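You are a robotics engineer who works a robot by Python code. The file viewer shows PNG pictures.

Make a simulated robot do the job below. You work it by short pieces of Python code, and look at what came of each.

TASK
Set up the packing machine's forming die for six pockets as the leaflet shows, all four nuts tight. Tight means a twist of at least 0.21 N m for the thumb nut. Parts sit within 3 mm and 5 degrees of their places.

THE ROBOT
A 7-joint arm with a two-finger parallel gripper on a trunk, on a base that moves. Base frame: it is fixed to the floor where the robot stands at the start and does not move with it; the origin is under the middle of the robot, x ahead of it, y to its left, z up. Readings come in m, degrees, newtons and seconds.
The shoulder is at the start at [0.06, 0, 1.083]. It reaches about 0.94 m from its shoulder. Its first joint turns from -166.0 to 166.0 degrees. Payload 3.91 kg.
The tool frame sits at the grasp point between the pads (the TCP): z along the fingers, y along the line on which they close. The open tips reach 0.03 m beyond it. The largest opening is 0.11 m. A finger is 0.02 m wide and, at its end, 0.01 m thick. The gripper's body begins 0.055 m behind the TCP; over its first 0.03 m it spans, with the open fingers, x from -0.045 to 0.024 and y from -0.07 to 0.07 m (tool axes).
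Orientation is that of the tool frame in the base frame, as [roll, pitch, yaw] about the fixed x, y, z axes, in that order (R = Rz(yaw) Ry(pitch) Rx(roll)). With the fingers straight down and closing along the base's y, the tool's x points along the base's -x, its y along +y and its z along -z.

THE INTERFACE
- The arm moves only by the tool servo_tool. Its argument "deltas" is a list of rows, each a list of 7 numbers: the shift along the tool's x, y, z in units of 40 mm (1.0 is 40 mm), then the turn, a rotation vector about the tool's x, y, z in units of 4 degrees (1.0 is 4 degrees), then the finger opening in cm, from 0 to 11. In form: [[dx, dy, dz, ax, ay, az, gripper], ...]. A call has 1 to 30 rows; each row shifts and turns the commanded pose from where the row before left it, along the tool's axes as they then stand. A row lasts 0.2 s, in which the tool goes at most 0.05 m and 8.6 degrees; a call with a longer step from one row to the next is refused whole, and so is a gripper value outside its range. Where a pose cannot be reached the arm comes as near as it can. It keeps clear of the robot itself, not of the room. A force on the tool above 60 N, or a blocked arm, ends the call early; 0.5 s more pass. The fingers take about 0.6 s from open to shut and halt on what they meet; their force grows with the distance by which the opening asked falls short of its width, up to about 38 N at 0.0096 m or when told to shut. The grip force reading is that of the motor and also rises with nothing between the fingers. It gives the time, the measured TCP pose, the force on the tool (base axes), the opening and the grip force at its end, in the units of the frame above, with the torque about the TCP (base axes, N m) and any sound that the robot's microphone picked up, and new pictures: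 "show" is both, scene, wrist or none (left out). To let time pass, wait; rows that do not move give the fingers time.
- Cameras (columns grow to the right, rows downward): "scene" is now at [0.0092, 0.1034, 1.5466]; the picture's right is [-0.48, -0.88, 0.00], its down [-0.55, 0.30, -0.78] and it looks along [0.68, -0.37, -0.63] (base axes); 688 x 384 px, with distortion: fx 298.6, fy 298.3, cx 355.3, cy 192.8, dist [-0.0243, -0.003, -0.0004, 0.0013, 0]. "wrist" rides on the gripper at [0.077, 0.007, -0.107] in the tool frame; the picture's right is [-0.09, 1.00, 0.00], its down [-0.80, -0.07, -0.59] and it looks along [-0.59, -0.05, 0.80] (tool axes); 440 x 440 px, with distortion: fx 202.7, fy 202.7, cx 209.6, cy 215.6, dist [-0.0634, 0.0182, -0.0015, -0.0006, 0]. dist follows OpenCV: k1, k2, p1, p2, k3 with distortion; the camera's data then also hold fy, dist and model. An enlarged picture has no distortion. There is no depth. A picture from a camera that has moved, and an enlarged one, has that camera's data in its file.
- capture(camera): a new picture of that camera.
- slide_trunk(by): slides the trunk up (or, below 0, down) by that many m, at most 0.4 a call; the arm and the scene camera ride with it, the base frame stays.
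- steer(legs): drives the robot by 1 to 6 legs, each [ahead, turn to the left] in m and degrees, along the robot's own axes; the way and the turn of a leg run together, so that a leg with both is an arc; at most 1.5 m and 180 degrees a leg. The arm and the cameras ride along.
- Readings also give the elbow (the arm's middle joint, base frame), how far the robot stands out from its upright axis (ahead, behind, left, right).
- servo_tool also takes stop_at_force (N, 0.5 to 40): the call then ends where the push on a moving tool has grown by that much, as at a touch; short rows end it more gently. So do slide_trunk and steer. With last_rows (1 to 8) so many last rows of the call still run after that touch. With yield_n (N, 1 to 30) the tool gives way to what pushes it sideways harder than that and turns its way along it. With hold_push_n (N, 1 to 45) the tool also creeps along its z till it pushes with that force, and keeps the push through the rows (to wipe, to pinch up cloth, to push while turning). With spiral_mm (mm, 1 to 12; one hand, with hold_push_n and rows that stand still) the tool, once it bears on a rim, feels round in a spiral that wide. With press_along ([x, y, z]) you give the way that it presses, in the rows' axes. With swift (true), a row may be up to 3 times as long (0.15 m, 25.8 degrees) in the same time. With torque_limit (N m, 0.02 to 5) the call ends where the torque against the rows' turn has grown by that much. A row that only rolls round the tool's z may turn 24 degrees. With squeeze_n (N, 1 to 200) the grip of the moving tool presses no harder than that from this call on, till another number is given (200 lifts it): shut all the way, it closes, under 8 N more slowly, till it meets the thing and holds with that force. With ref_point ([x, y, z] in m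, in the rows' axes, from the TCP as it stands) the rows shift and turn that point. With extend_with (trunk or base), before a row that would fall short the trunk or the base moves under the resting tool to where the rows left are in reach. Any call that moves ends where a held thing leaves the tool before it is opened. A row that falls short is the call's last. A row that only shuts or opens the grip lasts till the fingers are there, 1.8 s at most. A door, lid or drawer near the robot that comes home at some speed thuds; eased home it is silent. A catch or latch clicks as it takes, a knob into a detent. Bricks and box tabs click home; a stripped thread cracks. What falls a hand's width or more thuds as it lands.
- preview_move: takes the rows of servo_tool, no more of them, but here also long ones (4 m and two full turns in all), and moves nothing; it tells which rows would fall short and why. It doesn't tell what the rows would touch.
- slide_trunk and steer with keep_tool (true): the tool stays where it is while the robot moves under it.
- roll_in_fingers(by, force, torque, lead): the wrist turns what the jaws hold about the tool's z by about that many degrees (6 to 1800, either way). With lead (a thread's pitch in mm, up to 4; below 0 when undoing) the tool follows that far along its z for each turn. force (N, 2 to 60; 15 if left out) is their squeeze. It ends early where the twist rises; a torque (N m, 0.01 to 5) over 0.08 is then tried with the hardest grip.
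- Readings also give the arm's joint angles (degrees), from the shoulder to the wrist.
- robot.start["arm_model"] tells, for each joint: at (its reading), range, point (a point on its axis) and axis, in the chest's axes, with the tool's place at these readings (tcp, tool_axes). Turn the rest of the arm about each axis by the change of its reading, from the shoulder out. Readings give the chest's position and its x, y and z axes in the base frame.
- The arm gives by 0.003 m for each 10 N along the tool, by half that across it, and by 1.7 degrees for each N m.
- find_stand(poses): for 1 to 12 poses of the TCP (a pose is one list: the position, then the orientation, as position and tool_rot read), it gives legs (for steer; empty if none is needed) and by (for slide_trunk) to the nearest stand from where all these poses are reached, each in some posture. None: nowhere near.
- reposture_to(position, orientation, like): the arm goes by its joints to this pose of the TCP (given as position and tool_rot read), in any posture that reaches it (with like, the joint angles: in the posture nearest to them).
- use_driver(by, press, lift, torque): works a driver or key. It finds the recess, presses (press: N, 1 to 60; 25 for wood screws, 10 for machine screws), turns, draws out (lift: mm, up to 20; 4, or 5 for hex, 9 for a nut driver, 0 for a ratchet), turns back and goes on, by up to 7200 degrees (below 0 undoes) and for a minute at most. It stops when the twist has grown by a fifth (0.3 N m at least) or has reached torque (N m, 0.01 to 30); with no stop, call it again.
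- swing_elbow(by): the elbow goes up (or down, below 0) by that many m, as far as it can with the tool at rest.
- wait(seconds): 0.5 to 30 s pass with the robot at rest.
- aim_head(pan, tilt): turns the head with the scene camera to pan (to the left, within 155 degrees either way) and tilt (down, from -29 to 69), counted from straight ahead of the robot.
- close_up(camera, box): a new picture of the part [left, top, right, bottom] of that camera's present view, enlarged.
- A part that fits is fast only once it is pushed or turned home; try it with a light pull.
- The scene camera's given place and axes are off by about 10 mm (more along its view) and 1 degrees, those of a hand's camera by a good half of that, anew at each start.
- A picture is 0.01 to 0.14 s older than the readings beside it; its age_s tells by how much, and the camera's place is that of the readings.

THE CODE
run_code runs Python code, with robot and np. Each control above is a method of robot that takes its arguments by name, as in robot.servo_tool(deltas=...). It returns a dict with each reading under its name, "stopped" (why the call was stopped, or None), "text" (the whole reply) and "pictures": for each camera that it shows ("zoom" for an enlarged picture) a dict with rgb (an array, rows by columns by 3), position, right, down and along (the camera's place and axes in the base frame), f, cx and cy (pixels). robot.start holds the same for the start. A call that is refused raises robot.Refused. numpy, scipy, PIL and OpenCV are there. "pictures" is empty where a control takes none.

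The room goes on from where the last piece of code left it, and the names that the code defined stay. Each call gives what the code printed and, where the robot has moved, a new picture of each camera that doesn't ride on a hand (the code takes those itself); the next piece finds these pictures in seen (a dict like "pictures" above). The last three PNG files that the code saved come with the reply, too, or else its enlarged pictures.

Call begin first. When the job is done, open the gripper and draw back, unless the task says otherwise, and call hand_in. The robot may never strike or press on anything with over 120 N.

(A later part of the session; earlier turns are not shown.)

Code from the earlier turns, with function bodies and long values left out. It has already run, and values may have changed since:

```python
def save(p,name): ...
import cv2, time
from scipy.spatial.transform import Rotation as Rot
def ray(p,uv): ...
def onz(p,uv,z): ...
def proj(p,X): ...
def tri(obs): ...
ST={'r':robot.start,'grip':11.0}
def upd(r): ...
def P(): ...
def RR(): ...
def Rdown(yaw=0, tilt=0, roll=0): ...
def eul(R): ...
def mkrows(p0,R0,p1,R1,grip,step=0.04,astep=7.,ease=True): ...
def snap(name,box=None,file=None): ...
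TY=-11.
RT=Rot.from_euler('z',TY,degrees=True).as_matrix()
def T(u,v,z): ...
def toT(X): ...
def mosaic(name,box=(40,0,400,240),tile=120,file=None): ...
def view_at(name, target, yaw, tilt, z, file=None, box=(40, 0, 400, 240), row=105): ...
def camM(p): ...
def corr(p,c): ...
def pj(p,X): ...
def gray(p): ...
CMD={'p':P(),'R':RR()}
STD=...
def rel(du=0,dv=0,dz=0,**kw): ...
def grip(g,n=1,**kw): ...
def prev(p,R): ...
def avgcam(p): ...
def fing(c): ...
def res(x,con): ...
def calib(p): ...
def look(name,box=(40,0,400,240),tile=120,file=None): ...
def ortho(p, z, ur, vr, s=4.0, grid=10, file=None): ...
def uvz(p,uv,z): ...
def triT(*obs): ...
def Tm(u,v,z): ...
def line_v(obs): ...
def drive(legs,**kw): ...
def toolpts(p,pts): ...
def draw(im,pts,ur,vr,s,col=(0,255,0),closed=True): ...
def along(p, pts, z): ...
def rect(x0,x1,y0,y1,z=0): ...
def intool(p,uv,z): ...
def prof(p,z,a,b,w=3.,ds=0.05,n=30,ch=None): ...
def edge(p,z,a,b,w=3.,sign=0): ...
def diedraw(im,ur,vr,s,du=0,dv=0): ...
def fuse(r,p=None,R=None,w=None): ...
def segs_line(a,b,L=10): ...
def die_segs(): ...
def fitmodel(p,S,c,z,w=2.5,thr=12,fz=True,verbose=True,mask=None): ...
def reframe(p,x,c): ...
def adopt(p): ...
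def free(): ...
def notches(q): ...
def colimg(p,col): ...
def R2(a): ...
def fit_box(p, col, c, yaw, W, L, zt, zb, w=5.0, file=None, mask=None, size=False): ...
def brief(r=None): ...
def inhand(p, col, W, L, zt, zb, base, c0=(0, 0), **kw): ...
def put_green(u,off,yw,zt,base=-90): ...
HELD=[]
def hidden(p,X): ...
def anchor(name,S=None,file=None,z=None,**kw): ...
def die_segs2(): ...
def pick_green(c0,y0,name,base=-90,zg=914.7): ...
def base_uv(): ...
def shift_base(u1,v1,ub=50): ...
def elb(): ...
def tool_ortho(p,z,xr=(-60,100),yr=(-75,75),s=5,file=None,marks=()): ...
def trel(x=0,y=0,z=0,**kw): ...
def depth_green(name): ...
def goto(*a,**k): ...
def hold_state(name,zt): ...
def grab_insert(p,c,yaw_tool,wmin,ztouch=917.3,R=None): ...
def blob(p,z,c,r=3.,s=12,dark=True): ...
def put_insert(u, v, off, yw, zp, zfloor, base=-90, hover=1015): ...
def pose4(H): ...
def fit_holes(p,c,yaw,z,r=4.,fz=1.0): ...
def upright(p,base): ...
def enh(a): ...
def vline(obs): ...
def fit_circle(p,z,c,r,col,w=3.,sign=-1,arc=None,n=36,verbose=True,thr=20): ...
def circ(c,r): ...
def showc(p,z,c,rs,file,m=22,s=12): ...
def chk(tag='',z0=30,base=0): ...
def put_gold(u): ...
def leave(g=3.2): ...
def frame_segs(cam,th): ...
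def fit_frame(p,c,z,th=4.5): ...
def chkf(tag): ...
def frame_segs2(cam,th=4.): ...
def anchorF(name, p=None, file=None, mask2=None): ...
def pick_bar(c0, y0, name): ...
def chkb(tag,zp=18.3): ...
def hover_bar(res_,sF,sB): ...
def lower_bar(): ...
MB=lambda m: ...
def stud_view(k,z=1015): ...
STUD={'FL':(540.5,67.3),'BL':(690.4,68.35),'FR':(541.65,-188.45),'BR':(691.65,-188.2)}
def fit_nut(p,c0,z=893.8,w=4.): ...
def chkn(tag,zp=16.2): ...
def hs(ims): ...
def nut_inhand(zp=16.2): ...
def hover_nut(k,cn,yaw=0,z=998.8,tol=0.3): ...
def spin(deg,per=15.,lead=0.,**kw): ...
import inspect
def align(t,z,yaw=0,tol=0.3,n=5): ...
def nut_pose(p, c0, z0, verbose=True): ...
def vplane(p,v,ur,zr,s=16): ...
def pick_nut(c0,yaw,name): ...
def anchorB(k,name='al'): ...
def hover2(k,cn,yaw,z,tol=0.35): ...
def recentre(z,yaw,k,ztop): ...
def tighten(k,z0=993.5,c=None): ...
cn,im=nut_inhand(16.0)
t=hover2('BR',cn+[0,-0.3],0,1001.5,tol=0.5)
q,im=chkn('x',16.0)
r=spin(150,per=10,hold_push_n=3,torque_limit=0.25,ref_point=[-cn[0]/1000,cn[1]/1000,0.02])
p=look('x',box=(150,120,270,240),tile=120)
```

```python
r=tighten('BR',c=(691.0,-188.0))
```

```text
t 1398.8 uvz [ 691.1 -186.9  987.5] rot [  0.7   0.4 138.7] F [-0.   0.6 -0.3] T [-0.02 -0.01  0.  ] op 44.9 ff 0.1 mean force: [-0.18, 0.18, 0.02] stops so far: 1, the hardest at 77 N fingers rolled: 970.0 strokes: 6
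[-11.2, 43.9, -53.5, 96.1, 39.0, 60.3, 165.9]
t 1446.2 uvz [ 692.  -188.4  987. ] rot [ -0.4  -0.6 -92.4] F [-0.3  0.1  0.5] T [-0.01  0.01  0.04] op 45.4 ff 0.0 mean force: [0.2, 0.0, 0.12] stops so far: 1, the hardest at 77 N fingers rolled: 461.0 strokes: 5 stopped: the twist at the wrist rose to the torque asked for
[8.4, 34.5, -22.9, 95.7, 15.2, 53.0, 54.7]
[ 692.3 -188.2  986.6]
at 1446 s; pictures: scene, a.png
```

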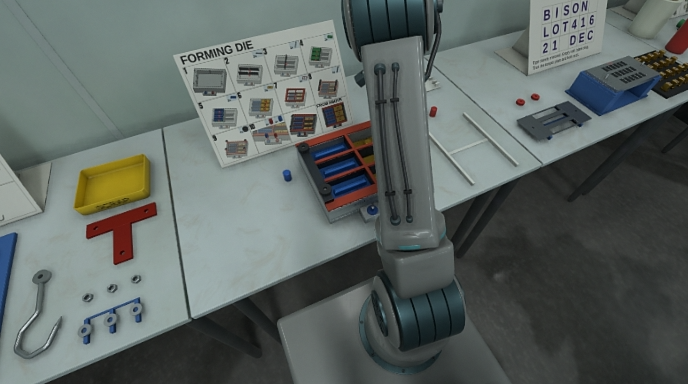

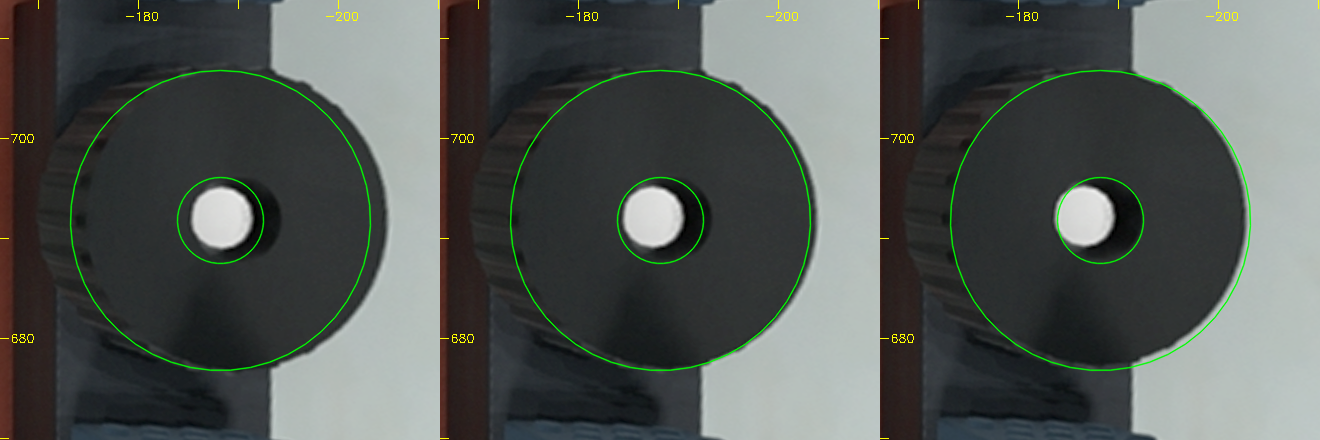

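```python
def proof(lim=0.3):
    r0=robot.wait(seconds=0.5); t0=r0['torque'][2]
    grip(0,3)
    r=robot.servo_tool(deltas=[[0,0,0,0,0,0.7/4,0]]*30,torque_limit=lim); free(); y0=toT(r0['position']); 
    a=Rot.from_euler('xyz',r0['tool_rot'],degrees=True).inv()*Rot.from_euler('xyz',r['tool_rot'],degrees=True)
    fuse(r); brief(r); print('turned',np.degrees(a.as_rotvec()).round(1))
    ts=[]
    for i in range(3):
        r=robot.wait(seconds=0.5); ts.append(r['torque'][2])
    print('held torque',ts,'before',t0,[l for l in r['text'].split('\n') if 'force' in l or 'sound' in l])
    grip(4.0,2)
adopt(p); goto(Tm(692.1,-188.4,990),Rdown(TY-90),grip=3.8,step=0.003)
proof()
```

```text
t 1448.5 uvz [ 693.4 -186.5  986.6] rot [ -0.7   0.1 -31.2] F [-0.  -0.3  0.5] T [-0.02  0.03 -0.02] op 38.3 ff 0.0 stops so far: 1, the hardest at 77 N
t 1450.0 uvz [ 691.6 -187.4  986.8] rot [ -0.6  -0.1 -31.4] F [ 0.2 -1.1  0.1] T [-0.05  0.03 -0.02] op 27.4 ff 38.2 mean force: [-0.38, -1.08, -0.05] stops so far: 1, the hardest at 77 N
t 1454.0 uvz [ 691.8 -187.7  987.5] rot [ -0.5   0.2 -38.4] F [-0.1 -1.4 -0.1] T [-0.01 -0.01 -0.14] op 27.0 ff 37.8 stops so far: 1, the hardest at 77 N stopped in row 12: the torque grew by the amount asked; the commanded pose is now the measured one
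turned [-0.   0.4  7. ]
held torque [-0.12, -0.03, -0.01] before 0.01 ['contact_force: [-0.1, -0.8, -0.2]', 'mean force: [-0.5, -0.29, 0.63]', 'finger_force: 37.9']
t 1456.5 uvz [ 692.  -187.7  987.4] rot [ -0.5   0.1 -38.1] F [ 0.3  0.2 -1.1] T [ 0.    0.   -0.01] op 39.9 ff 0.1 mean force: [-0.14, 0.07, 0.05] stops so far: 1, the hardest at 77 N
at 1457 s; pictures: scene
```

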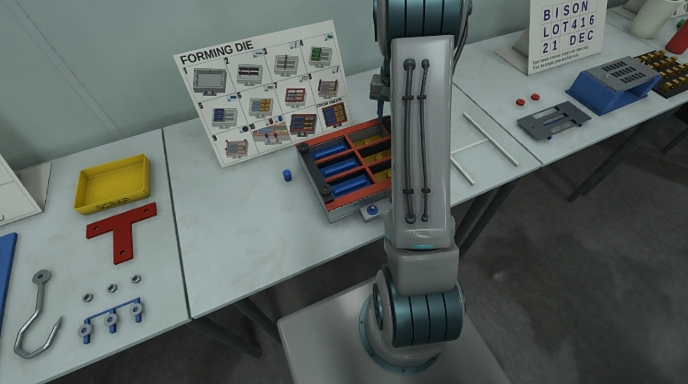

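```python
def proof(lim=0.29,n=14):
    t0=np.mean([robot.wait(seconds=0.5)['torque'][2] for i in range(2)])
    r0=grip(0,3); out=[]
    for i in range(n):
        r=robot.servo_tool(deltas=[[0,0,0,0,0,1.0/4,0]]+[[0,0,0,0,0,0,0]]*1)
        a=Rot.from_euler('xyz',r0['tool_rot'],degrees=True).inv()*Rot.from_euler('xyz',r['tool_rot'],degrees=True)
        out.append((round(float(np.degrees(a.as_rotvec()[2])),1),r['torque'][2],round(r['opening']*1000,1)))
        if abs(r['torque'][2]-t0)>=lim or r['stopped']: break
    print('zero',round(t0,3),out); free(); fuse(r); brief(r)
    grip(4.0,2)
free(); CMD['p'],CMD['R']=P(),RR()
rel(dz=0.003,step=0.002)
proof()
```

```text
t 1457.3 uvz [ 692.3 -186.5  989.5] rot [ -0.5   0.2 -38.1] F [-0.1  0.2 -0.2] T [0.01 0.   0.01] op 39.9 ff 0.0 stops so far: 1, the hardest at 77 N
t 1459.3 uvz [ 692.3 -186.6  989.6] rot [ -0.5   0.2 -38.1] F [-0.5 -1.   0.1] T [ 0.03  0.02 -0.02] op 26.9 ff 38.1 mean force: [-0.26, 0.0, -0.26] stops so far: 1, the hardest at 77 N
zero -0.025 [(0.2, 0.2, 26.9), (1.1, 0.25, 26.9), (2.3, 0.25, 26.9), (3.4, 0.18, 26.9), (4.2, 0.23, 26.9), (5.2, 0.32, 26.8)]
t 1462.9 uvz [ 692.3 -186.7  989.6] rot [ -0.5   0.2 -43.3] F [0.4 0.4 0.1] T [-0.04  0.07  0.32] op 26.8 ff 38.3 stops so far: 1, the hardest at 77 N
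t 1464.1 uvz [ 692.5 -188.   989.7] rot [ -0.6   0.2 -44. ] F [-1.1  0.4  0. ] T [ 0.01 -0.02  0.01] op 39.8 ff 0.1 mean force: [-0.05, 0.3, -0.36] stops so far: 1, the hardest at 77 N
at 1464 s; pictures: scene
```

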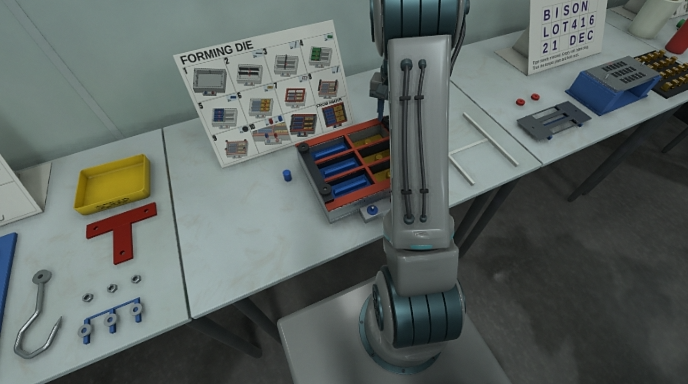

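```python
def polar(c,z=970.3):
    p=look('x',box=(165,135,255,225),tile=90)
    a=np.radians(np.arange(0,360,0.25)); rr=np.arange(22,10,-0.1)
    A,Rr=np.meshgrid(a,rr); X=np.stack([c[0]+Rr*np.cos(A),c[1]+Rr*np.sin(A),np.full_like(A,z)],-1).reshape(-1,3)/1000@RT.T
    m=pj(p,X).reshape(len(rr),len(a),2).astype(np.float32)
    im=cv2.remap(p['rgb'],m[...,0],m[...,1],cv2.INTER_CUBIC); im=(255*(im/255.)**0.5).astype(np.uint8)
    for d in range(0,360,15): cv2.line(im,(d*4,0),(d*4,12),(255,255,0),1); cv2.putText(im,str(d),(d*4+2,22),0,0.35,(255,255,0),1)
    return im,p
i0,p0=polar(STUD['BR'])
proof(0.38,20)
i1,p1=polar(STUD['BR'])
save(np.vstack([i0,i1]),'a.png'); save(hs([showc(p0,970.3,STUD['BR'],[15],None,m=22,s=14),showc(p1,970.3,STUD['BR'],[15],None,m=22,s=14)]),'b.png')
```

```text
t 1466.1 uvz [ 692.5 -188.   989.7] rot [ -0.6   0.2 -44. ] F [-0.3  0.6  0.8] T [-0.01 -0.01 -0.01] op 26.8 ff 37.9 mean force: [-0.33, -0.06, 0.08] stops so far: 1, the hardest at 77 N
zero 0.0 [(0.4, 0.27, 26.8), (1.0, 0.35, 26.8), (2.3, 0.3, 26.8), (3.2, 0.29, 26.8), (4.3, 0.35, 26.8), (5.2, 0.39, 26.8)]
t 1469.1 uvz [ 692.5 -188.1  989.7] rot [ -0.7   0.3 -49.2] F [ 0.9 -0.2  0.9] T [-0.07  0.06  0.39] op 26.8 ff 38.0 stops so far: 1, the hardest at 77 N
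t 1469.9 uvz [ 692.7 -188.   989.5] rot [ -0.7   0.4 -49.7] F [-0.   0.6 -0.2] T [-0.01  0.03  0.01] op 39.8 ff 0.0 mean force: [-0.06, 0.09, 0.22] stops so far: 1, the hardest at 77 N
at 1470 s; pictures: scene, a.png, b.png
```

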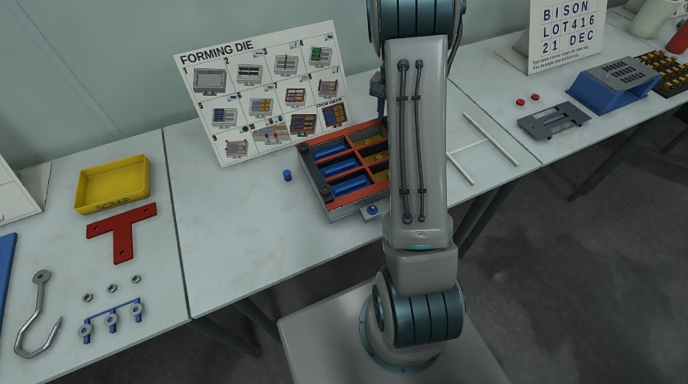

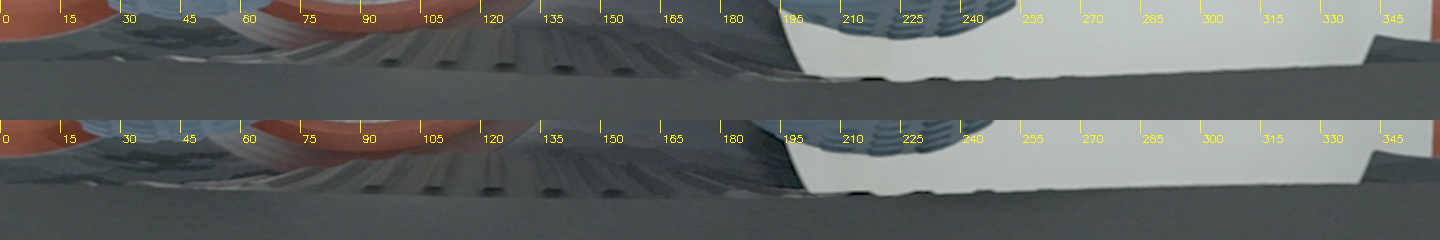

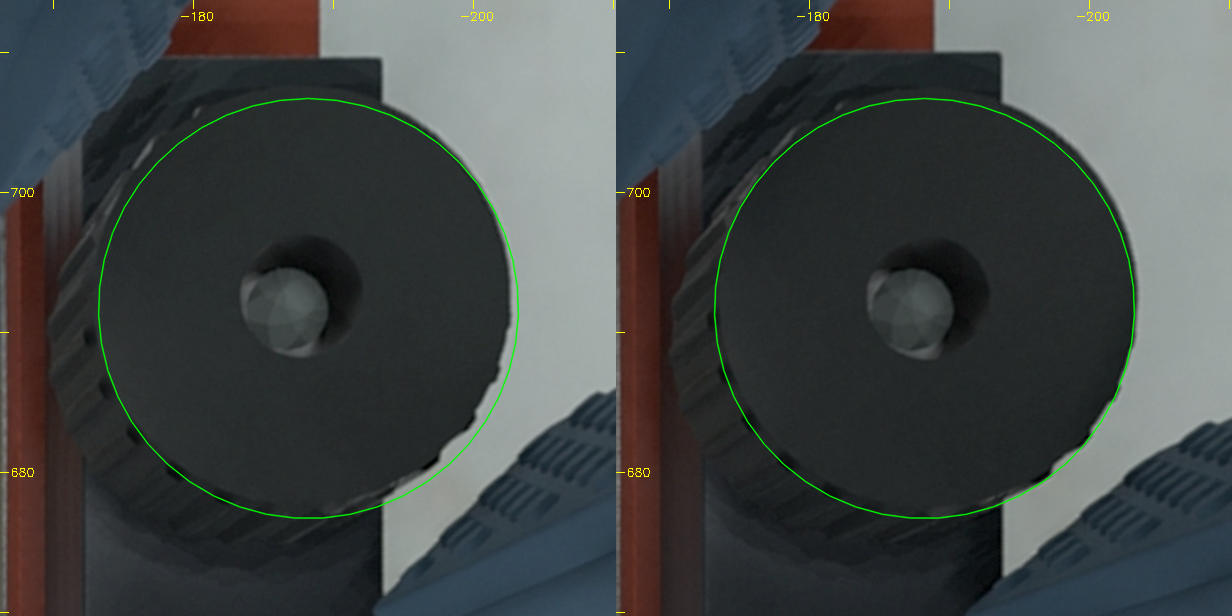

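```python
def proof(lim=0.36,n=40):
    t0=np.mean([robot.wait(seconds=0.5)['torque'][2] for i in range(2)])
    r0=grip(0,3); out=[]
    for i in range(n):
        r=robot.servo_tool(deltas=[[0,0,0,0,0,1.0/4,0]]+[[0,0,0,0,0,0,0]]*1)
        a=Rot.from_euler('xyz',r0['tool_rot'],degrees=True).inv()*Rot.from_euler('xyz',r['tool_rot'],degrees=True)
        out.append((round(float(np.degrees(a.as_rotvec()[2])),1),r['torque'][2]))
        if (i>0 and (out[-1][1]+out[-2][1])/2>=lim) or out[-1][1]>0.46 or r['stopped']: break
    print('zero',round(t0,3),out); free(); fuse(r); brief(r)
    grip(4.0,2)
def final(k,yaw=0):
    free(); CMD['p'],CMD['R']=P(),RR(); HELD[:]=[]
    rel(dz=0.035,step=0.008,quiet=True)
    goto(Tm(*STUD[k],1025),Rdown(TY+yaw),step=0.02,astep=6,quiet=True,grip=4.0)
    q=anchorB(k)
    goto(Tm(*STUD[k],1005),step=0.006,quiet=True)
    r=goto(Tm(*STUD[k],989.5),step=0.003,stop_at_force=5); assert not r['stopped']
    q=anchorB(k); goto(Tm(*STUD[k],989.5),step=0.003,quiet=True)
    i0,p0=polar(STUD[k]); proof(); i1,p1=polar(STUD[k])
    save(np.vstack([i0,i1]),'a.png'); save(hs([showc(p0,970.3,STUD[k],[15],None,m=22,s=12),showc(p1,970.3,STUD[k],[15],None,m=22,s=12)]),'b.png')
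final('FR')
```

```text
fit du,dv 0.02 -0.01 yaw -0.01 dz -0.02; inliers 40/45 (u 31, v 9) rms 0.17
   tool [ 540.34 -188.29 1024.61] [ 0.04 -0.14 -0.11] shift [-1.  -0.1  0.1]
   bar edge [np.float64(0.15), np.float64(0.1), np.float64(0.1), np.float64(0.1), np.float64(0.1), np.float64(0.1)]
   tool [ 540.34 -188.39 1024.61]
t 1476.8 uvz [ 543.4 -187.5  988.8] rot [ 0.1 -0.3 -0.2] F [-0.3 -1.   0.2] T [-0.03  0.01 -0.04] op 39.8 ff 0.1 stops so far: 1, the hardest at 77 N
fit du,dv -0.02 0.01 yaw 0.01 dz -0.01; inliers 24/29 (u 19, v 5) rms 0.13
   tool [ 542.16 -188.61  990.56] [ 0.09 -0.15 -0.14] shift [-0.6 -0.7  1.2]
   bar edge [np.float64(-0.5), np.float64(-0.55)]
   tool [ 542.16 -188.08  990.56]
t 1479.3 uvz [ 543.4 -188.9  987.8] rot [ 0.1 -0.1 -0.3] F [0.2 1.2 0.1] T [ 0.02 -0.03 -0.03] op 27.8 ff 37.6 mean force: [0.0, 0.52, 0.04] stops so far: 1, the hardest at 77 N
zero -0.025 [(0.5, 0.12), (1.8, 0.13), (2.6, 0.14), (3.5, 0.03), (4.6, 0.06), (5.3, 0.11), (6.2, 0.28), (7.4, 0.26), (8.3, 0.27), (9.1, 0.26), (10.4, 0.18), (11.3, 0.23), (12.4, 0.25), (13.3, 0.23), (14.4, 0.24), (15.1, 0.31), (16.5, 0.19), (17.1, 0.17), (18.2, 0.29), (19.4, 0.19), (20.3, 0.29), (21.4, 0.31), (22.4, 0.22), (23.3, 0.25), (24.2, 0.23), (25.3, 0.28), (26.3, 0.31), (27.5, 0.23), (28.1, 0.27), (29.2, 0.31), (30.1, 0.25), (31.3, 0.28), (32.1, 0.29), (33.2, 0.31), (34.5, 0.3), (35.0, 0.38), (36.2, 0.29), (37.3, 0.3), (38.3, 0.27), (39.0, 0.37)]
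t 1499.5 uvz [ 543.  -189.6  987.7] rot [  0.2  -0.5 -39.3] F [ 1.  -2.8  0.3] T [ 0.07 -0.01  0.37] op 26.7 ff 38.4 stops so far: 1, the hardest at 77 N
t 1500.7 uvz [ 543.  -189.6  987.6] rot [  0.3  -0.5 -39.5] F [-0.2  0.8  0.3] T [ 0.01 -0.03 -0.01] op 39.7 ff 0.1 mean force: [-0.01, -0.25, 0.21] stops so far: 1, the hardest at 77 N
at 1501 s; pictures: scene, a.png, b.png
```

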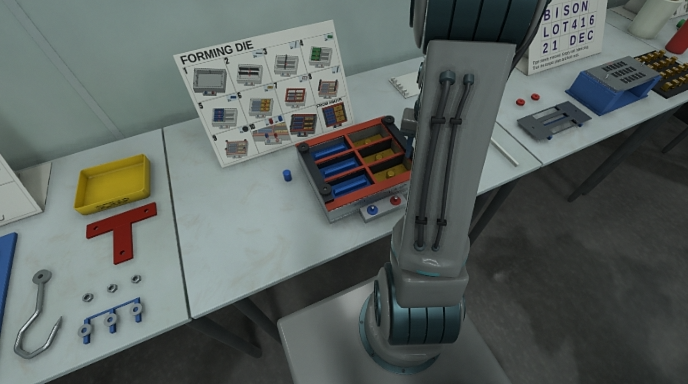

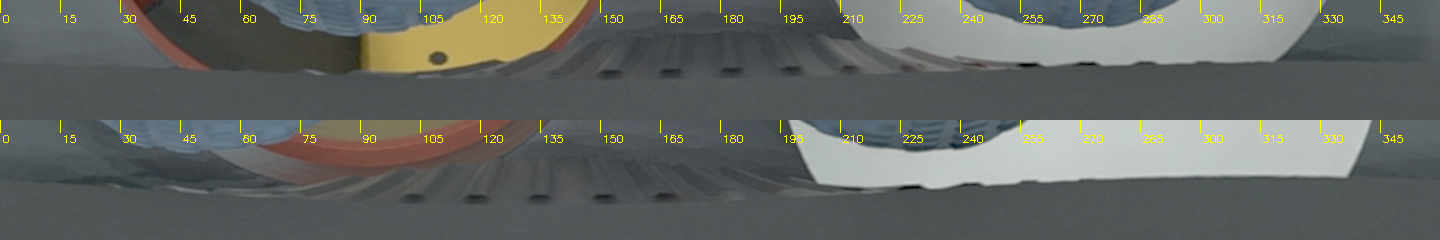

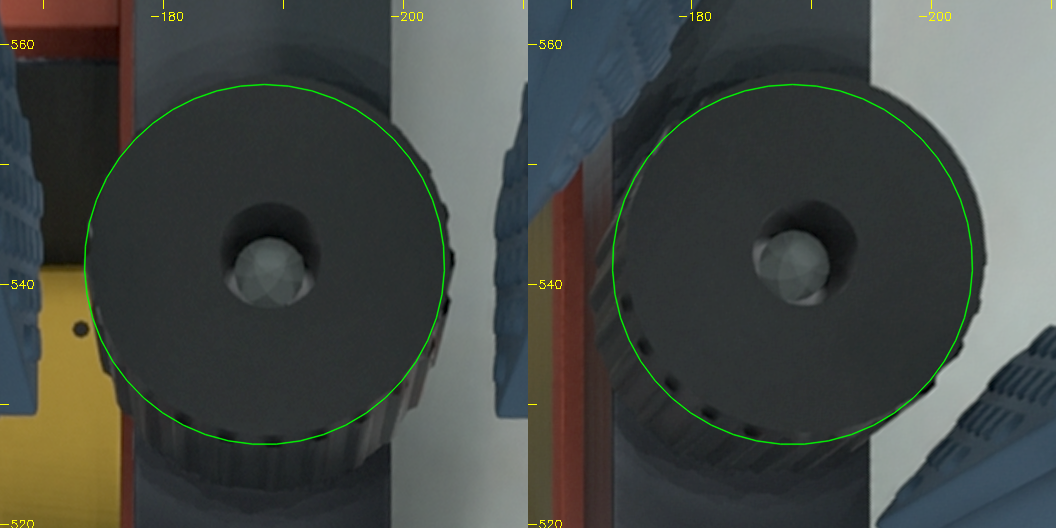

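```python
def proof(lim=0.36,n=50,da=1.5):
    t0=np.mean([robot.wait(seconds=0.5)['torque'][2] for i in range(2)])
    r0=grip(0,3); out=[]
    for i in range(n):
        r=robot.servo_tool(deltas=[[0,0,0,0,0,da/4,0]]+[[0,0,0,0,0,0,0]]*1)
        a=Rot.from_euler('xyz',r0['tool_rot'],degrees=True).inv()*Rot.from_euler('xyz',r['tool_rot'],degrees=True)
        out.append((round(float(np.degrees(a.as_rotvec()[2])),1),r['torque'][2]))
        ex=[l for l in r['text'].split('\n') if not l.startswith(STD) and not l.startswith(('stops so far','mean force'))]
        if ex: print(ex)
        if (i>3 and np.mean([o[1] for o in out[-5:]])>=lim) or out[-1][1]>0.5 or r['stopped'] or ex or r['joint angles'][6]>150: break
    print('zero',round(t0,3),out); free(); fuse(r); brief(r)
    grip(4.0,2)
rel(dz=0.0015,step=0.002)
proof()
```

```text
t 1501.3 uvz [ 541.6 -188.3  990.8] rot [  0.2  -0.5 -40. ] F [-0.2 -0.1  0.2] T [ 0.01 -0.01 -0.02] op 39.7 ff 0.0 stops so far: 1, the hardest at 77 N
t 1503.2 uvz [ 541.3 -188.9  990.5] rot [  0.1  -0.4 -40. ] F [-1.6 -0.7  0.2] T [-0.04  0.02 -0.01] op 26.9 ff 38.4 mean force: [-1.28, -0.67, 0.09] stops so far: 1, the hardest at 77 N
zero -0.01 [(0.8, 0.34), (2.2, 0.27), (3.7, 0.32), (5.4, 0.37), (6.7, 0.32), (8.1, 0.36), (9.7, 0.35), (11.1, 0.35), (12.6, 0.43)]
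t 1507.9 uvz [ 541.3 -188.9  990.5] rot [  0.2  -0.4 -52.6] F [-3.8  0.7  1.4] T [-0.01 -0.06  0.43] op 26.9 ff 38.2 stops so far: 1, the hardest at 77 N
t 1508.7 uvz [ 542.3 -188.   989.5] rot [  0.2  -0.4 -53.7] F [ 0.6 -0.5 -0.2] T [-0.01 -0.01  0.  ] op 39.4 ff 0.0 mean force: [-0.93, 0.29, 0.13] stops so far: 1, the hardest at 77 N
at 1509 s; pictures: scene
```

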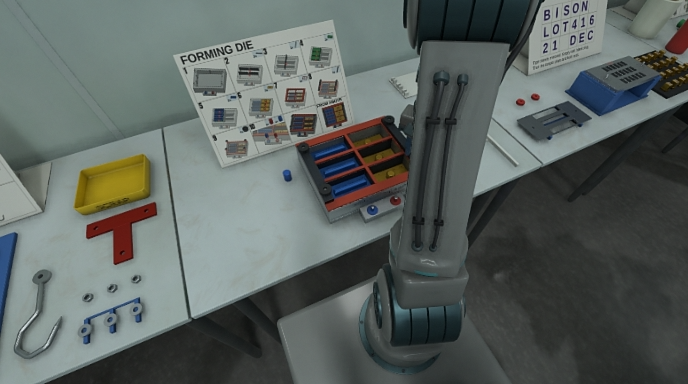

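```python
def final(k,yaw=0):
    free(); CMD['p'],CMD['R']=P(),RR(); HELD[:]=[]
    rel(dz=0.035,step=0.008,quiet=True)
    goto(Tm(*STUD[k],1025),Rdown(TY+yaw),step=0.02,astep=6,quiet=True,grip=4.0)
    q=anchorB(k)
    goto(Tm(*STUD[k],1005),step=0.006,quiet=True)
    r=goto(Tm(*STUD[k],990.5),step=0.003,stop_at_force=5); assert not r['stopped']
    q=anchorB(k); goto(Tm(*STUD[k],990.5),step=0.003,quiet=True)
    i0,p0=polar(STUD[k]); proof(); i1,p1=polar(STUD[k])
    save(np.vstack([i0,i1]),'a.png'); save(hs([showc(p0,970.3,STUD[k],[15],None,m=22,s=12),showc(p1,970.3,STUD[k],[15],None,m=22,s=12)]),'b.png')
final('BR')
```

```text
fit du,dv -0.01 -0.00 yaw 0.01 dz 0.00; inliers 50/56 (u 34, v 16) rms 0.15
   tool [ 690.88 -188.07 1025.81] [0.01 0.   0.13] shift [-1.1 -0.3  0.5]
   bar edge [np.float64(-0.45), np.float64(-0.45), np.float64(-0.45), np.float64(-0.4), np.float64(-0.4), np.float64(-0.4), np.float64(-0.4)]
   tool [ 690.88 -187.67 1025.81]
t 1515.6 uvz [ 693.1 -188.   989.4] rot [0.  0.  0.1] F [ 0.6  0.5 -0.2] T [-0.01 -0.01  0.02] op 39.4 ff 0.0 stops so far: 1, the hardest at 77 N
fit du,dv -0.04 -0.13 yaw 0.01 dz 0.14; inliers 28/29 (u 20, v 8) rms 0.16
   tool [ 691.91 -188.22  990.4 ] [ 0.02 -0.01  0.29] shift [-0.9  0.3  0.1]
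   bar edge [np.float64(0.15), np.float64(0.15), np.float64(0.1), np.float64(0.1), np.float64(0.1), np.float64(0.1), np.float64(0.1)]
   tool [ 691.91 -188.32  990.4 ]
t 1517.9 uvz [ 692.5 -187.1  989.5] rot [0.1 0.1 0.1] F [-0.7  2.4  1.2] T [-0.09 -0.03 -0.02] op 27.6 ff 38.1 mean force: [0.14, 1.15, 0.14] stops so far: 1, the hardest at 77 N
zero 0.01 [(1.6, 0.03), (2.6, 0.21), (3.8, 0.36), (5.4, 0.33), (6.8, 0.27), (8.3, 0.33), (9.8, 0.3), (11.2, 0.28), (13.0, 0.27), (14.3, 0.34), (15.8, 0.35), (17.3, 0.35), (18.6, 0.33), (20.3, 0.34), (22.0, 0.31), (22.9, 0.45), (24.5, 0.33), (26.0, 0.44)]
t 1527.0 uvz [ 690.5 -188.2  989.8] rot [ -0.1   0.4 -25.9] F [-2.2  1.8 -0.5] T [-0.04 -0.05  0.44] op 27.0 ff 37.8 stops so far: 1, the hardest at 77 N
t 1527.8 uvz [ 692.6 -188.3  988.7] rot [ -0.2   0.4 -27. ] F [ 0.1  0.6 -0.2] T [ 0.03 -0.   -0.01] op 39.9 ff 0.1 mean force: [-0.69, 0.62, 0.09] stops so far: 1, the hardest at 77 N
at 1528 s; pictures: scene, a.png, b.png
```

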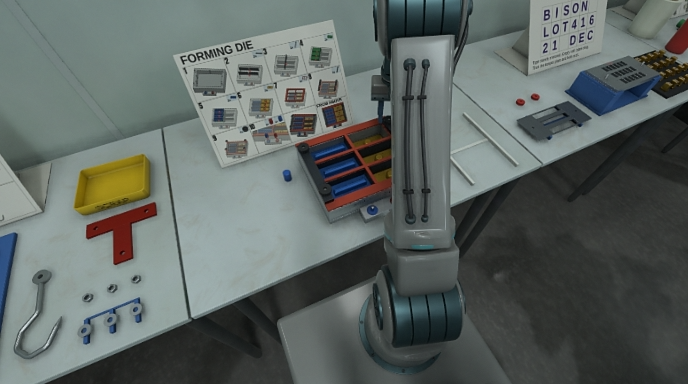

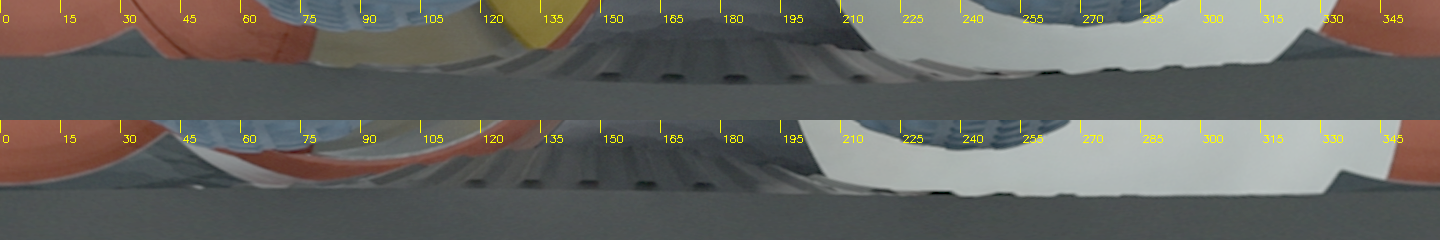

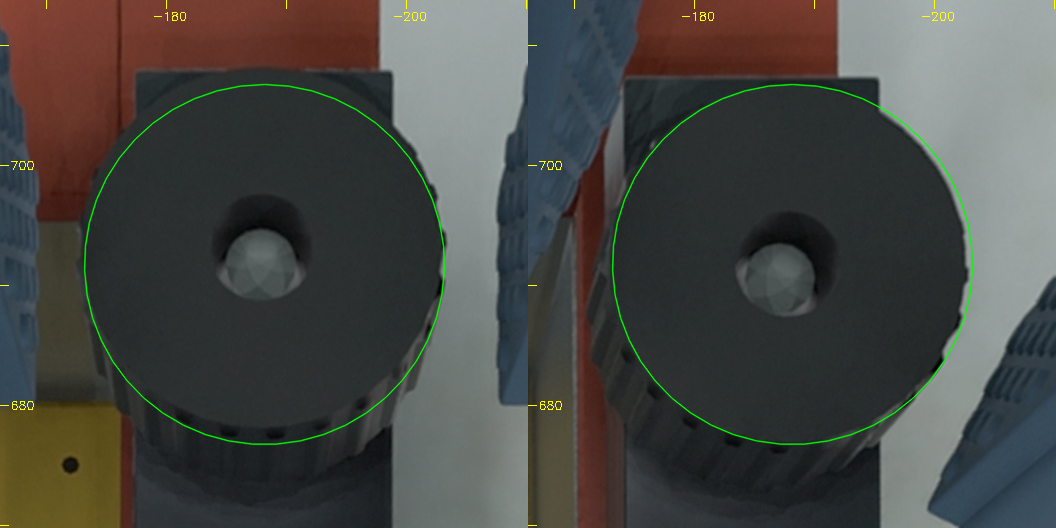

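```python
final('BL')
```

```text
fit du,dv -0.02 0.02 yaw -0.01 dz -0.01; inliers 48/59 (u 37, v 11) rms 0.13
   tool [ 688.4    68.72 1027.25] [-0.01 -0.43  0.36] shift [-0.8 -0.1  1.1]
   bar edge [np.float64(0.35), np.float64(0.35), np.float64(0.35), np.float64(0.35), np.float64(0.35), np.float64(0.35), np.float64(0.35)]
   tool [ 688.4    68.37 1027.25]
t 1535.6 uvz [691.1  68.7 990.1] rot [ 0.  -0.5  0.3] F [-0.2  0.6  0.6] T [-0.01  0.03 -0.01] op 39.9 ff 0.1 stops so far: 1, the hardest at 77 N
fit du,dv 0.00 0.03 yaw -0.01 dz 0.01; inliers 38/39 (u 30, v 8) rms 0.17
   tool [691.1   68.64 990.37] [ 0.01 -0.44  0.27] shift [-0.1 -0.1  0.6]
   bar edge [np.float64(0.4), np.float64(0.4), np.float64(0.4), np.float64(0.4), np.float64(0.4), np.float64(0.4), np.float64(0.4)]
   tool [691.1   68.24 990.37]
t 1538.1 uvz [690.9  67.8 989.4] rot [ 0.  -0.4  0.2] F [0.9 0.1 0.2] T [ 0.   -0.02  0.  ] op 28.7 ff 37.5 mean force: [0.04, 0.22, 0.42] stops so far: 1, the hardest at 77 N
zero -0.015 [(0.9, 0.28), (2.5, 0.25), (4.3, 0.29), (5.3, 0.32), (7.2, 0.27), (8.4, 0.29), (10.2, 0.21), (11.4, 0.16), (13.2, 0.21), (14.5, 0.16), (16.3, 0.15), (17.8, 0.08), (19.3, 0.04), (20.8, 0.19), (22.1, 0.23), (23.3, 0.33), (25.0, 0.33), (26.6, 0.31), (27.8, 0.38), (29.4, 0.3), (31.1, 0.33), (32.7, 0.35), (33.8, 0.35), (35.3, 0.32), (36.9, 0.29), (38.4, 0.28), (39.5, 0.39), (41.4, 0.34), (42.9, 0.34), (44.3, 0.35), (46.0, 0.37), (47.4, 0.36), (48.9, 0.36), (50.4, 0.42)]
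t 1555.6 uvz [689.8  67.3 990.1] rot [  0.5  -0.2 -50.2] F [ 0.3 -0.5  0.3] T [-0.03 -0.02  0.42] op 27.0 ff 37.7 stops so far: 1, the hardest at 77 N
t 1556.4 uvz [690.4  68.7 989.9] rot [  0.5  -0.3 -50.8] F [ 0.1 -0.4  0.1] T [0.   0.   0.03] op 39.6 ff 0.0 mean force: [0.02, -0.38, -0.13] stops so far: 1, the hardest at 77 N
at 1556 s; pictures: scene, a.png, b.png
```

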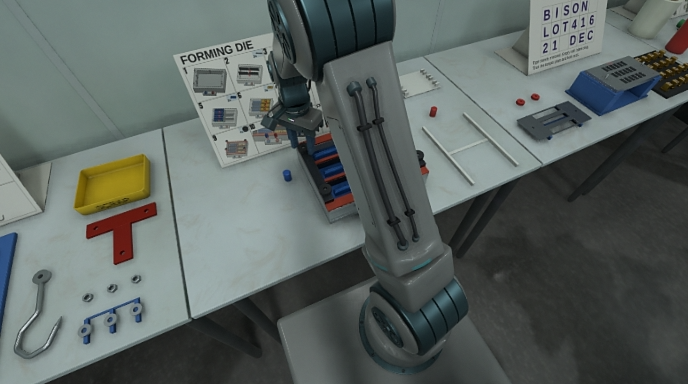

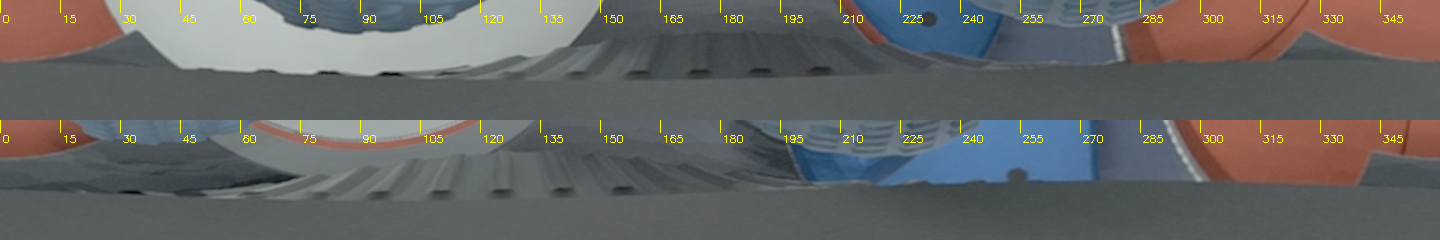

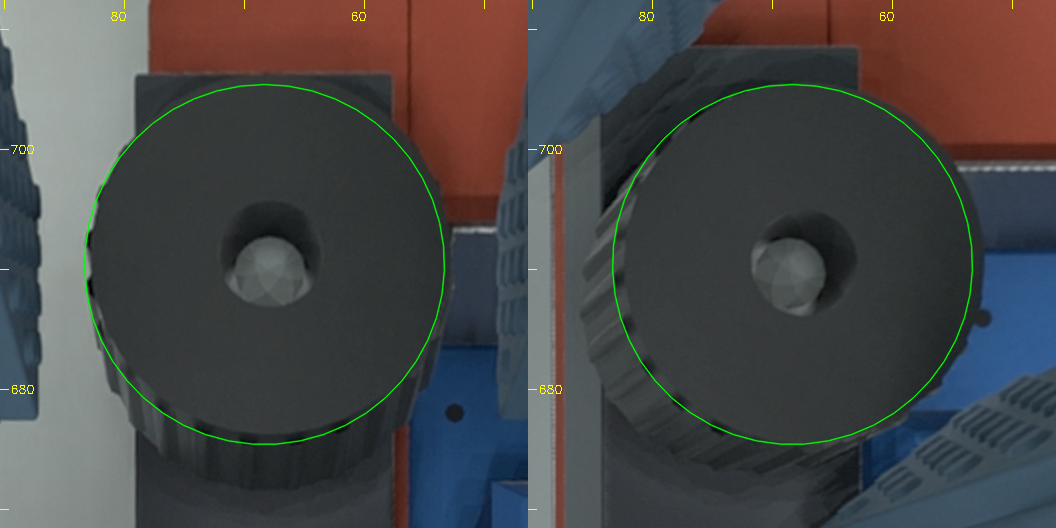

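```python
final('FL')
```

```text
fit du,dv 0.01 -0.00 yaw 0.01 dz -0.02; inliers 41/45 (u 33, v 8) rms 0.22
   tool [ 539.37   67.69 1025.88] [ 0.09  0.17 -0.06] shift [-0.9  0.   0.1]
   bar edge [np.float64(0.8), np.float64(0.8), np.float64(0.8), np.float64(0.85), np.float64(0.85), np.float64(0.85)]
   tool [ 539.37   66.86 1025.88]
t 1563.2 uvz [541.5  68.6 990.3] rot [ 0.1  0.2 -0.1] F [ 0.3 -0.4  0. ] T [ 0.   -0.01  0.02] op 39.6 ff 0.1 stops so far: 1, the hardest at 77 N
fit du,dv 0.02 -0.05 yaw 0.00 dz -0.03; inliers 24/29 (u 20, v 4) rms 0.12
   tool [541.18  68.4  991.9 ] [ 0.11  0.22 -0.1 ] shift [-0.1  0.2  1.5]
   bar edge [np.float64(1.8), np.float64(1.8), np.float64(1.85)]
   tool [541.18  66.6  991.9 ]
t 1565.9 uvz [540.7  67.  989.2] rot [-0.   0.2 -0.3] F [-0.1 -2.5  0.2] T [-0.08 -0.01  0.01] op 28.4 ff 37.8 mean force: [-0.11, -1.01, -0.26] stops so far: 1, the hardest at 77 N
zero -0.01 [(1.0, 0.21), (2.1, 0.19), (3.7, 0.2), (5.4, 0.19), (6.8, 0.15), (8.5, 0.15), (10.1, 0.01), (11.7, 0.04), (12.6, 0.24), (14.3, 0.25), (15.4, 0.31), (17.3, 0.27), (18.4, 0.35), (20.0, 0.23), (21.5, 0.25), (22.9, 0.28), (24.4, 0.34), (26.1, 0.27), (27.5, 0.31), (29.1, 0.26), (30.6, 0.37), (32.1, 0.34), (33.7, 0.23), (35.0, 0.35), (36.3, 0.29), (38.0, 0.32), (39.6, 0.41), (41.1, 0.3), (42.4, 0.28), (44.2, 0.26), (45.6, 0.27), (47.1, 0.35), (48.6, 0.33), (50.2, 0.35), (51.6, 0.33), (53.0, 0.39), (54.5, 0.35), (55.8, 0.42)]
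t 1585.4 uvz [541.3  66.6 988.6] rot [ -0.    0.  -56.1] F [-0.9 -8.3 -0.5] T [-0.13 -0.25  0.42] op 26.9 ff 37.8 stops so far: 1, the hardest at 77 N
t 1587.0 uvz [541.4  67.1 988.5] rot [  0.2   0.  -56.2] F [ 0.7  0.  -0.1] T [ 0.01  0.01 -0.02] op 39.8 ff 0.1 mean force: [-0.06, -0.37, -0.11] stops so far: 1, the hardest at 77 N
at 1587 s; pictures: scene, a.png, b.png
```

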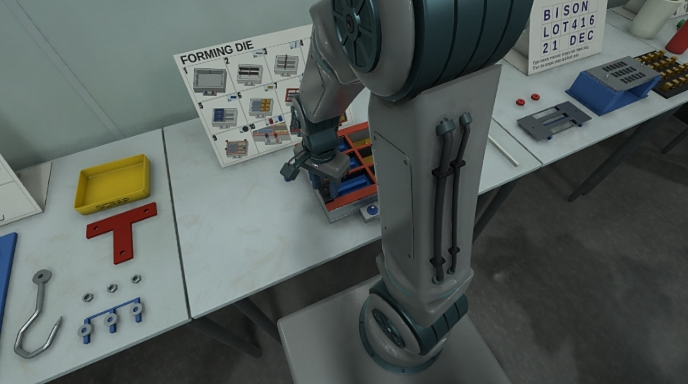

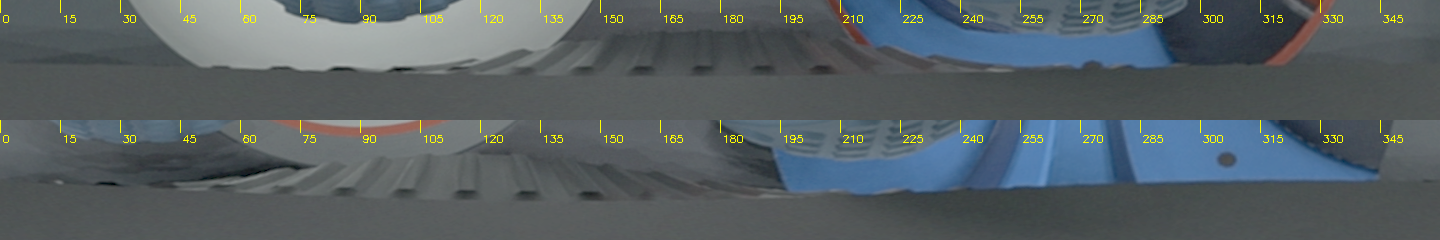

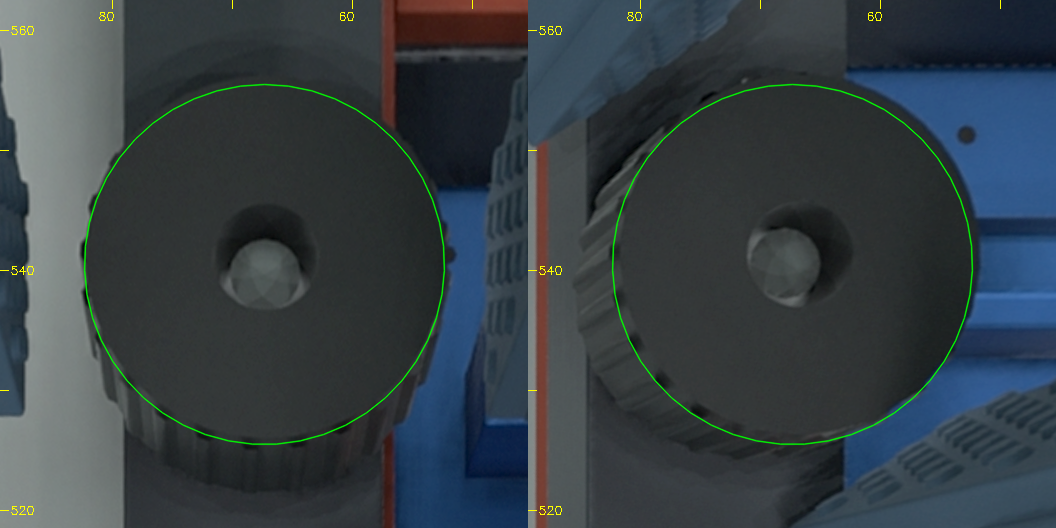

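```python
free(); CMD['p'],CMD['R']=P(),RR(); HELD[:]=[]
rel(dz=0.045,step=0.008,quiet=True)
goto(Tm(730,-385,1030),Rdown(TY),step=0.025,astep=6,grip=3.6)
goto(Tm(734,-385,965),step=0.01); print(ST['r']['joint angles'])
p=look('rc',file='b.png')
cam=toT(p['position'])[:2]*1000; d=np.array([736.7,-385.1])-cam; d/=np.linalg.norm(d)
c,r_=fit_circle(p,909.5,(736.7,-385.1),10.2,'r',arc=lambda n:n@d>0)
save(showc(p,909.5,c,[10.2],None,m=25,s=10),'a.png')
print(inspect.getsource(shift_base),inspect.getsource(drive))
```

```text
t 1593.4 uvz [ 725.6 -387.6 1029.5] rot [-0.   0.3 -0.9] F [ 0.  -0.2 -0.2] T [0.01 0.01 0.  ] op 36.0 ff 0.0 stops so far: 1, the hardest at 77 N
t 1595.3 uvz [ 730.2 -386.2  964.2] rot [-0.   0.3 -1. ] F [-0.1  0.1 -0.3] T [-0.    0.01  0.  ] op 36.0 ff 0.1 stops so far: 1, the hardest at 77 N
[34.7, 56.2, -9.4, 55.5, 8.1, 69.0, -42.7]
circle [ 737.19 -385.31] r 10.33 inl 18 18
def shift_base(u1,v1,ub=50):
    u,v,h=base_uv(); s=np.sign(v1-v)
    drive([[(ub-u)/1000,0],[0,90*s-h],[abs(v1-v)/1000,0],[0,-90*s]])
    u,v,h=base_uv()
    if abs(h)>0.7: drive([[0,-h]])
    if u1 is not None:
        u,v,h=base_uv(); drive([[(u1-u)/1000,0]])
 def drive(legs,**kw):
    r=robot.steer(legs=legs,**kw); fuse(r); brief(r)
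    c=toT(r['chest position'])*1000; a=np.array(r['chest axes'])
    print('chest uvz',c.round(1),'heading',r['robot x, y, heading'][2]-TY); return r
at 1595 s; pictures: scene, b.png, a.png
```

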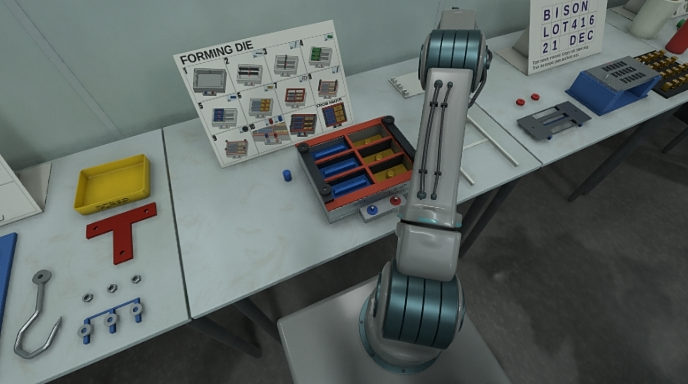

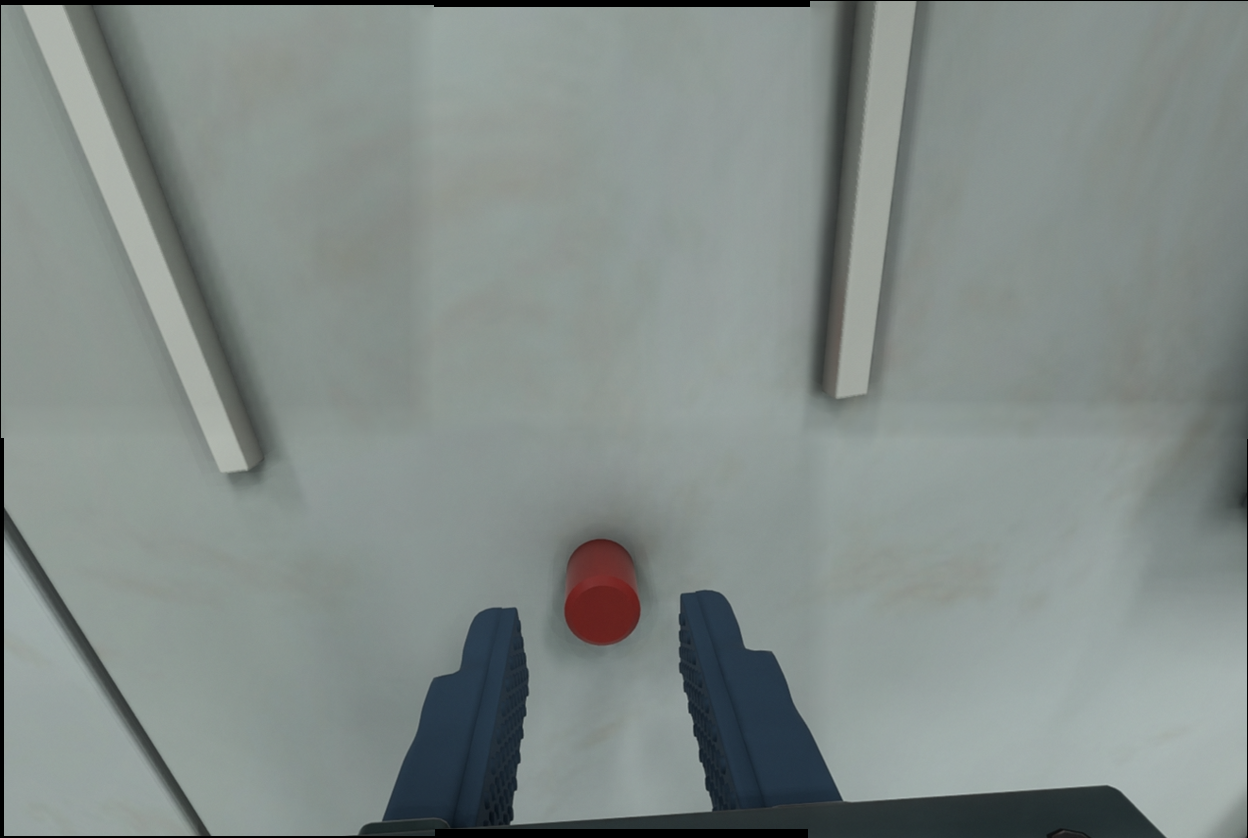

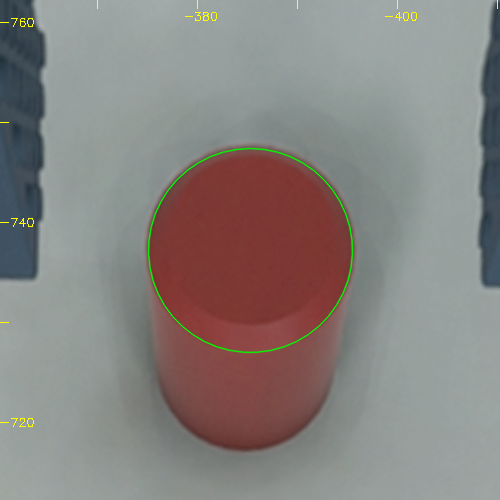

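```python
def cap_inhand(col,zp):
    p=look('chk',box=(150,120,270,240),tile=120); q=upright(p,0); keep=HELD[:]; HELD[:]=[]
    qq=dict(q); qq['tcp']=q['tcp']+[0,0,1.]
    try: c,r_=fit_circle(qq,1000-zp,(0,0),10.3,col,w=3,arc=lambda n:n[0]>0.4,n=72,thr=10)
    except Exception as e: print(e); c=np.zeros(2)
    HELD[:]=keep
    return c,hs([showc(q,1000-zp,c,[10.3],None,m=20,s=10),showc(q,1000-zp-29.5,c,[10.3],None,m=20,s=10)])
def pick_cap(c,col,yaw):
    goto(Tm(*c,945),Rdown(TY+yaw),step=0.006,quiet=True)
    r=goto(Tm(*c,915.5),step=0.004,stop_at_force=4); assert not r['stopped']
    grip(0,3); free(); r=upd(robot.wait(seconds=1.5)); zp=P()[2]*1000-909.5; print('zp',zp)
    c1,i1=cap_inhand(col,zp)
    rel(dz=0.003,step=0.001,hold=3,quiet=True); r=rel(dz=0.007,step=0.002,hold=4)
    c2,i2=cap_inhand(col,zp); save(np.vstack([i1,i2]),'a.png'); return c2,zp
adopt(p); cc,zp=pick_cap(c,'r',0)
```

```text
t 1599.0 uvz [ 736.2 -385.6  915.6] rot [ 0.   0.3 -0.1] F [ 0.3 -0.4  0.5] T [0.05 0.02 0.  ] op 36.0 ff 0.0 stops so far: 1, the hardest at 77 N
t 1599.9 uvz [ 736.3 -385.7  915.4] rot [ 0.   0.3 -0.1] F [ 0.5  0.3 -0.5] T [ 0.02 -0.03 -0.01] op 19.8 ff 37.9 mean force: [-0.16, -0.19, -0.17] stops so far: 1, the hardest at 77 N
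zp 5.899999999999977
circle [-0.3  -0.14] r 10.18 inl 26 26
t 1605.0 uvz [ 736.5 -386.   924.9] rot [ 0.   0.3 -0.1] F [ 0.2 -0.6  0.1] T [-0.02  0.02  0.02] op 19.8 ff 38.0 mean force: [0.12, -0.11, 0.15] stops so far: 1, the hardest at 77 N
circle [ 0.73 -0.3 ] r 9.16 inl 25 26
at 1605 s; pictures: scene, a.png
```

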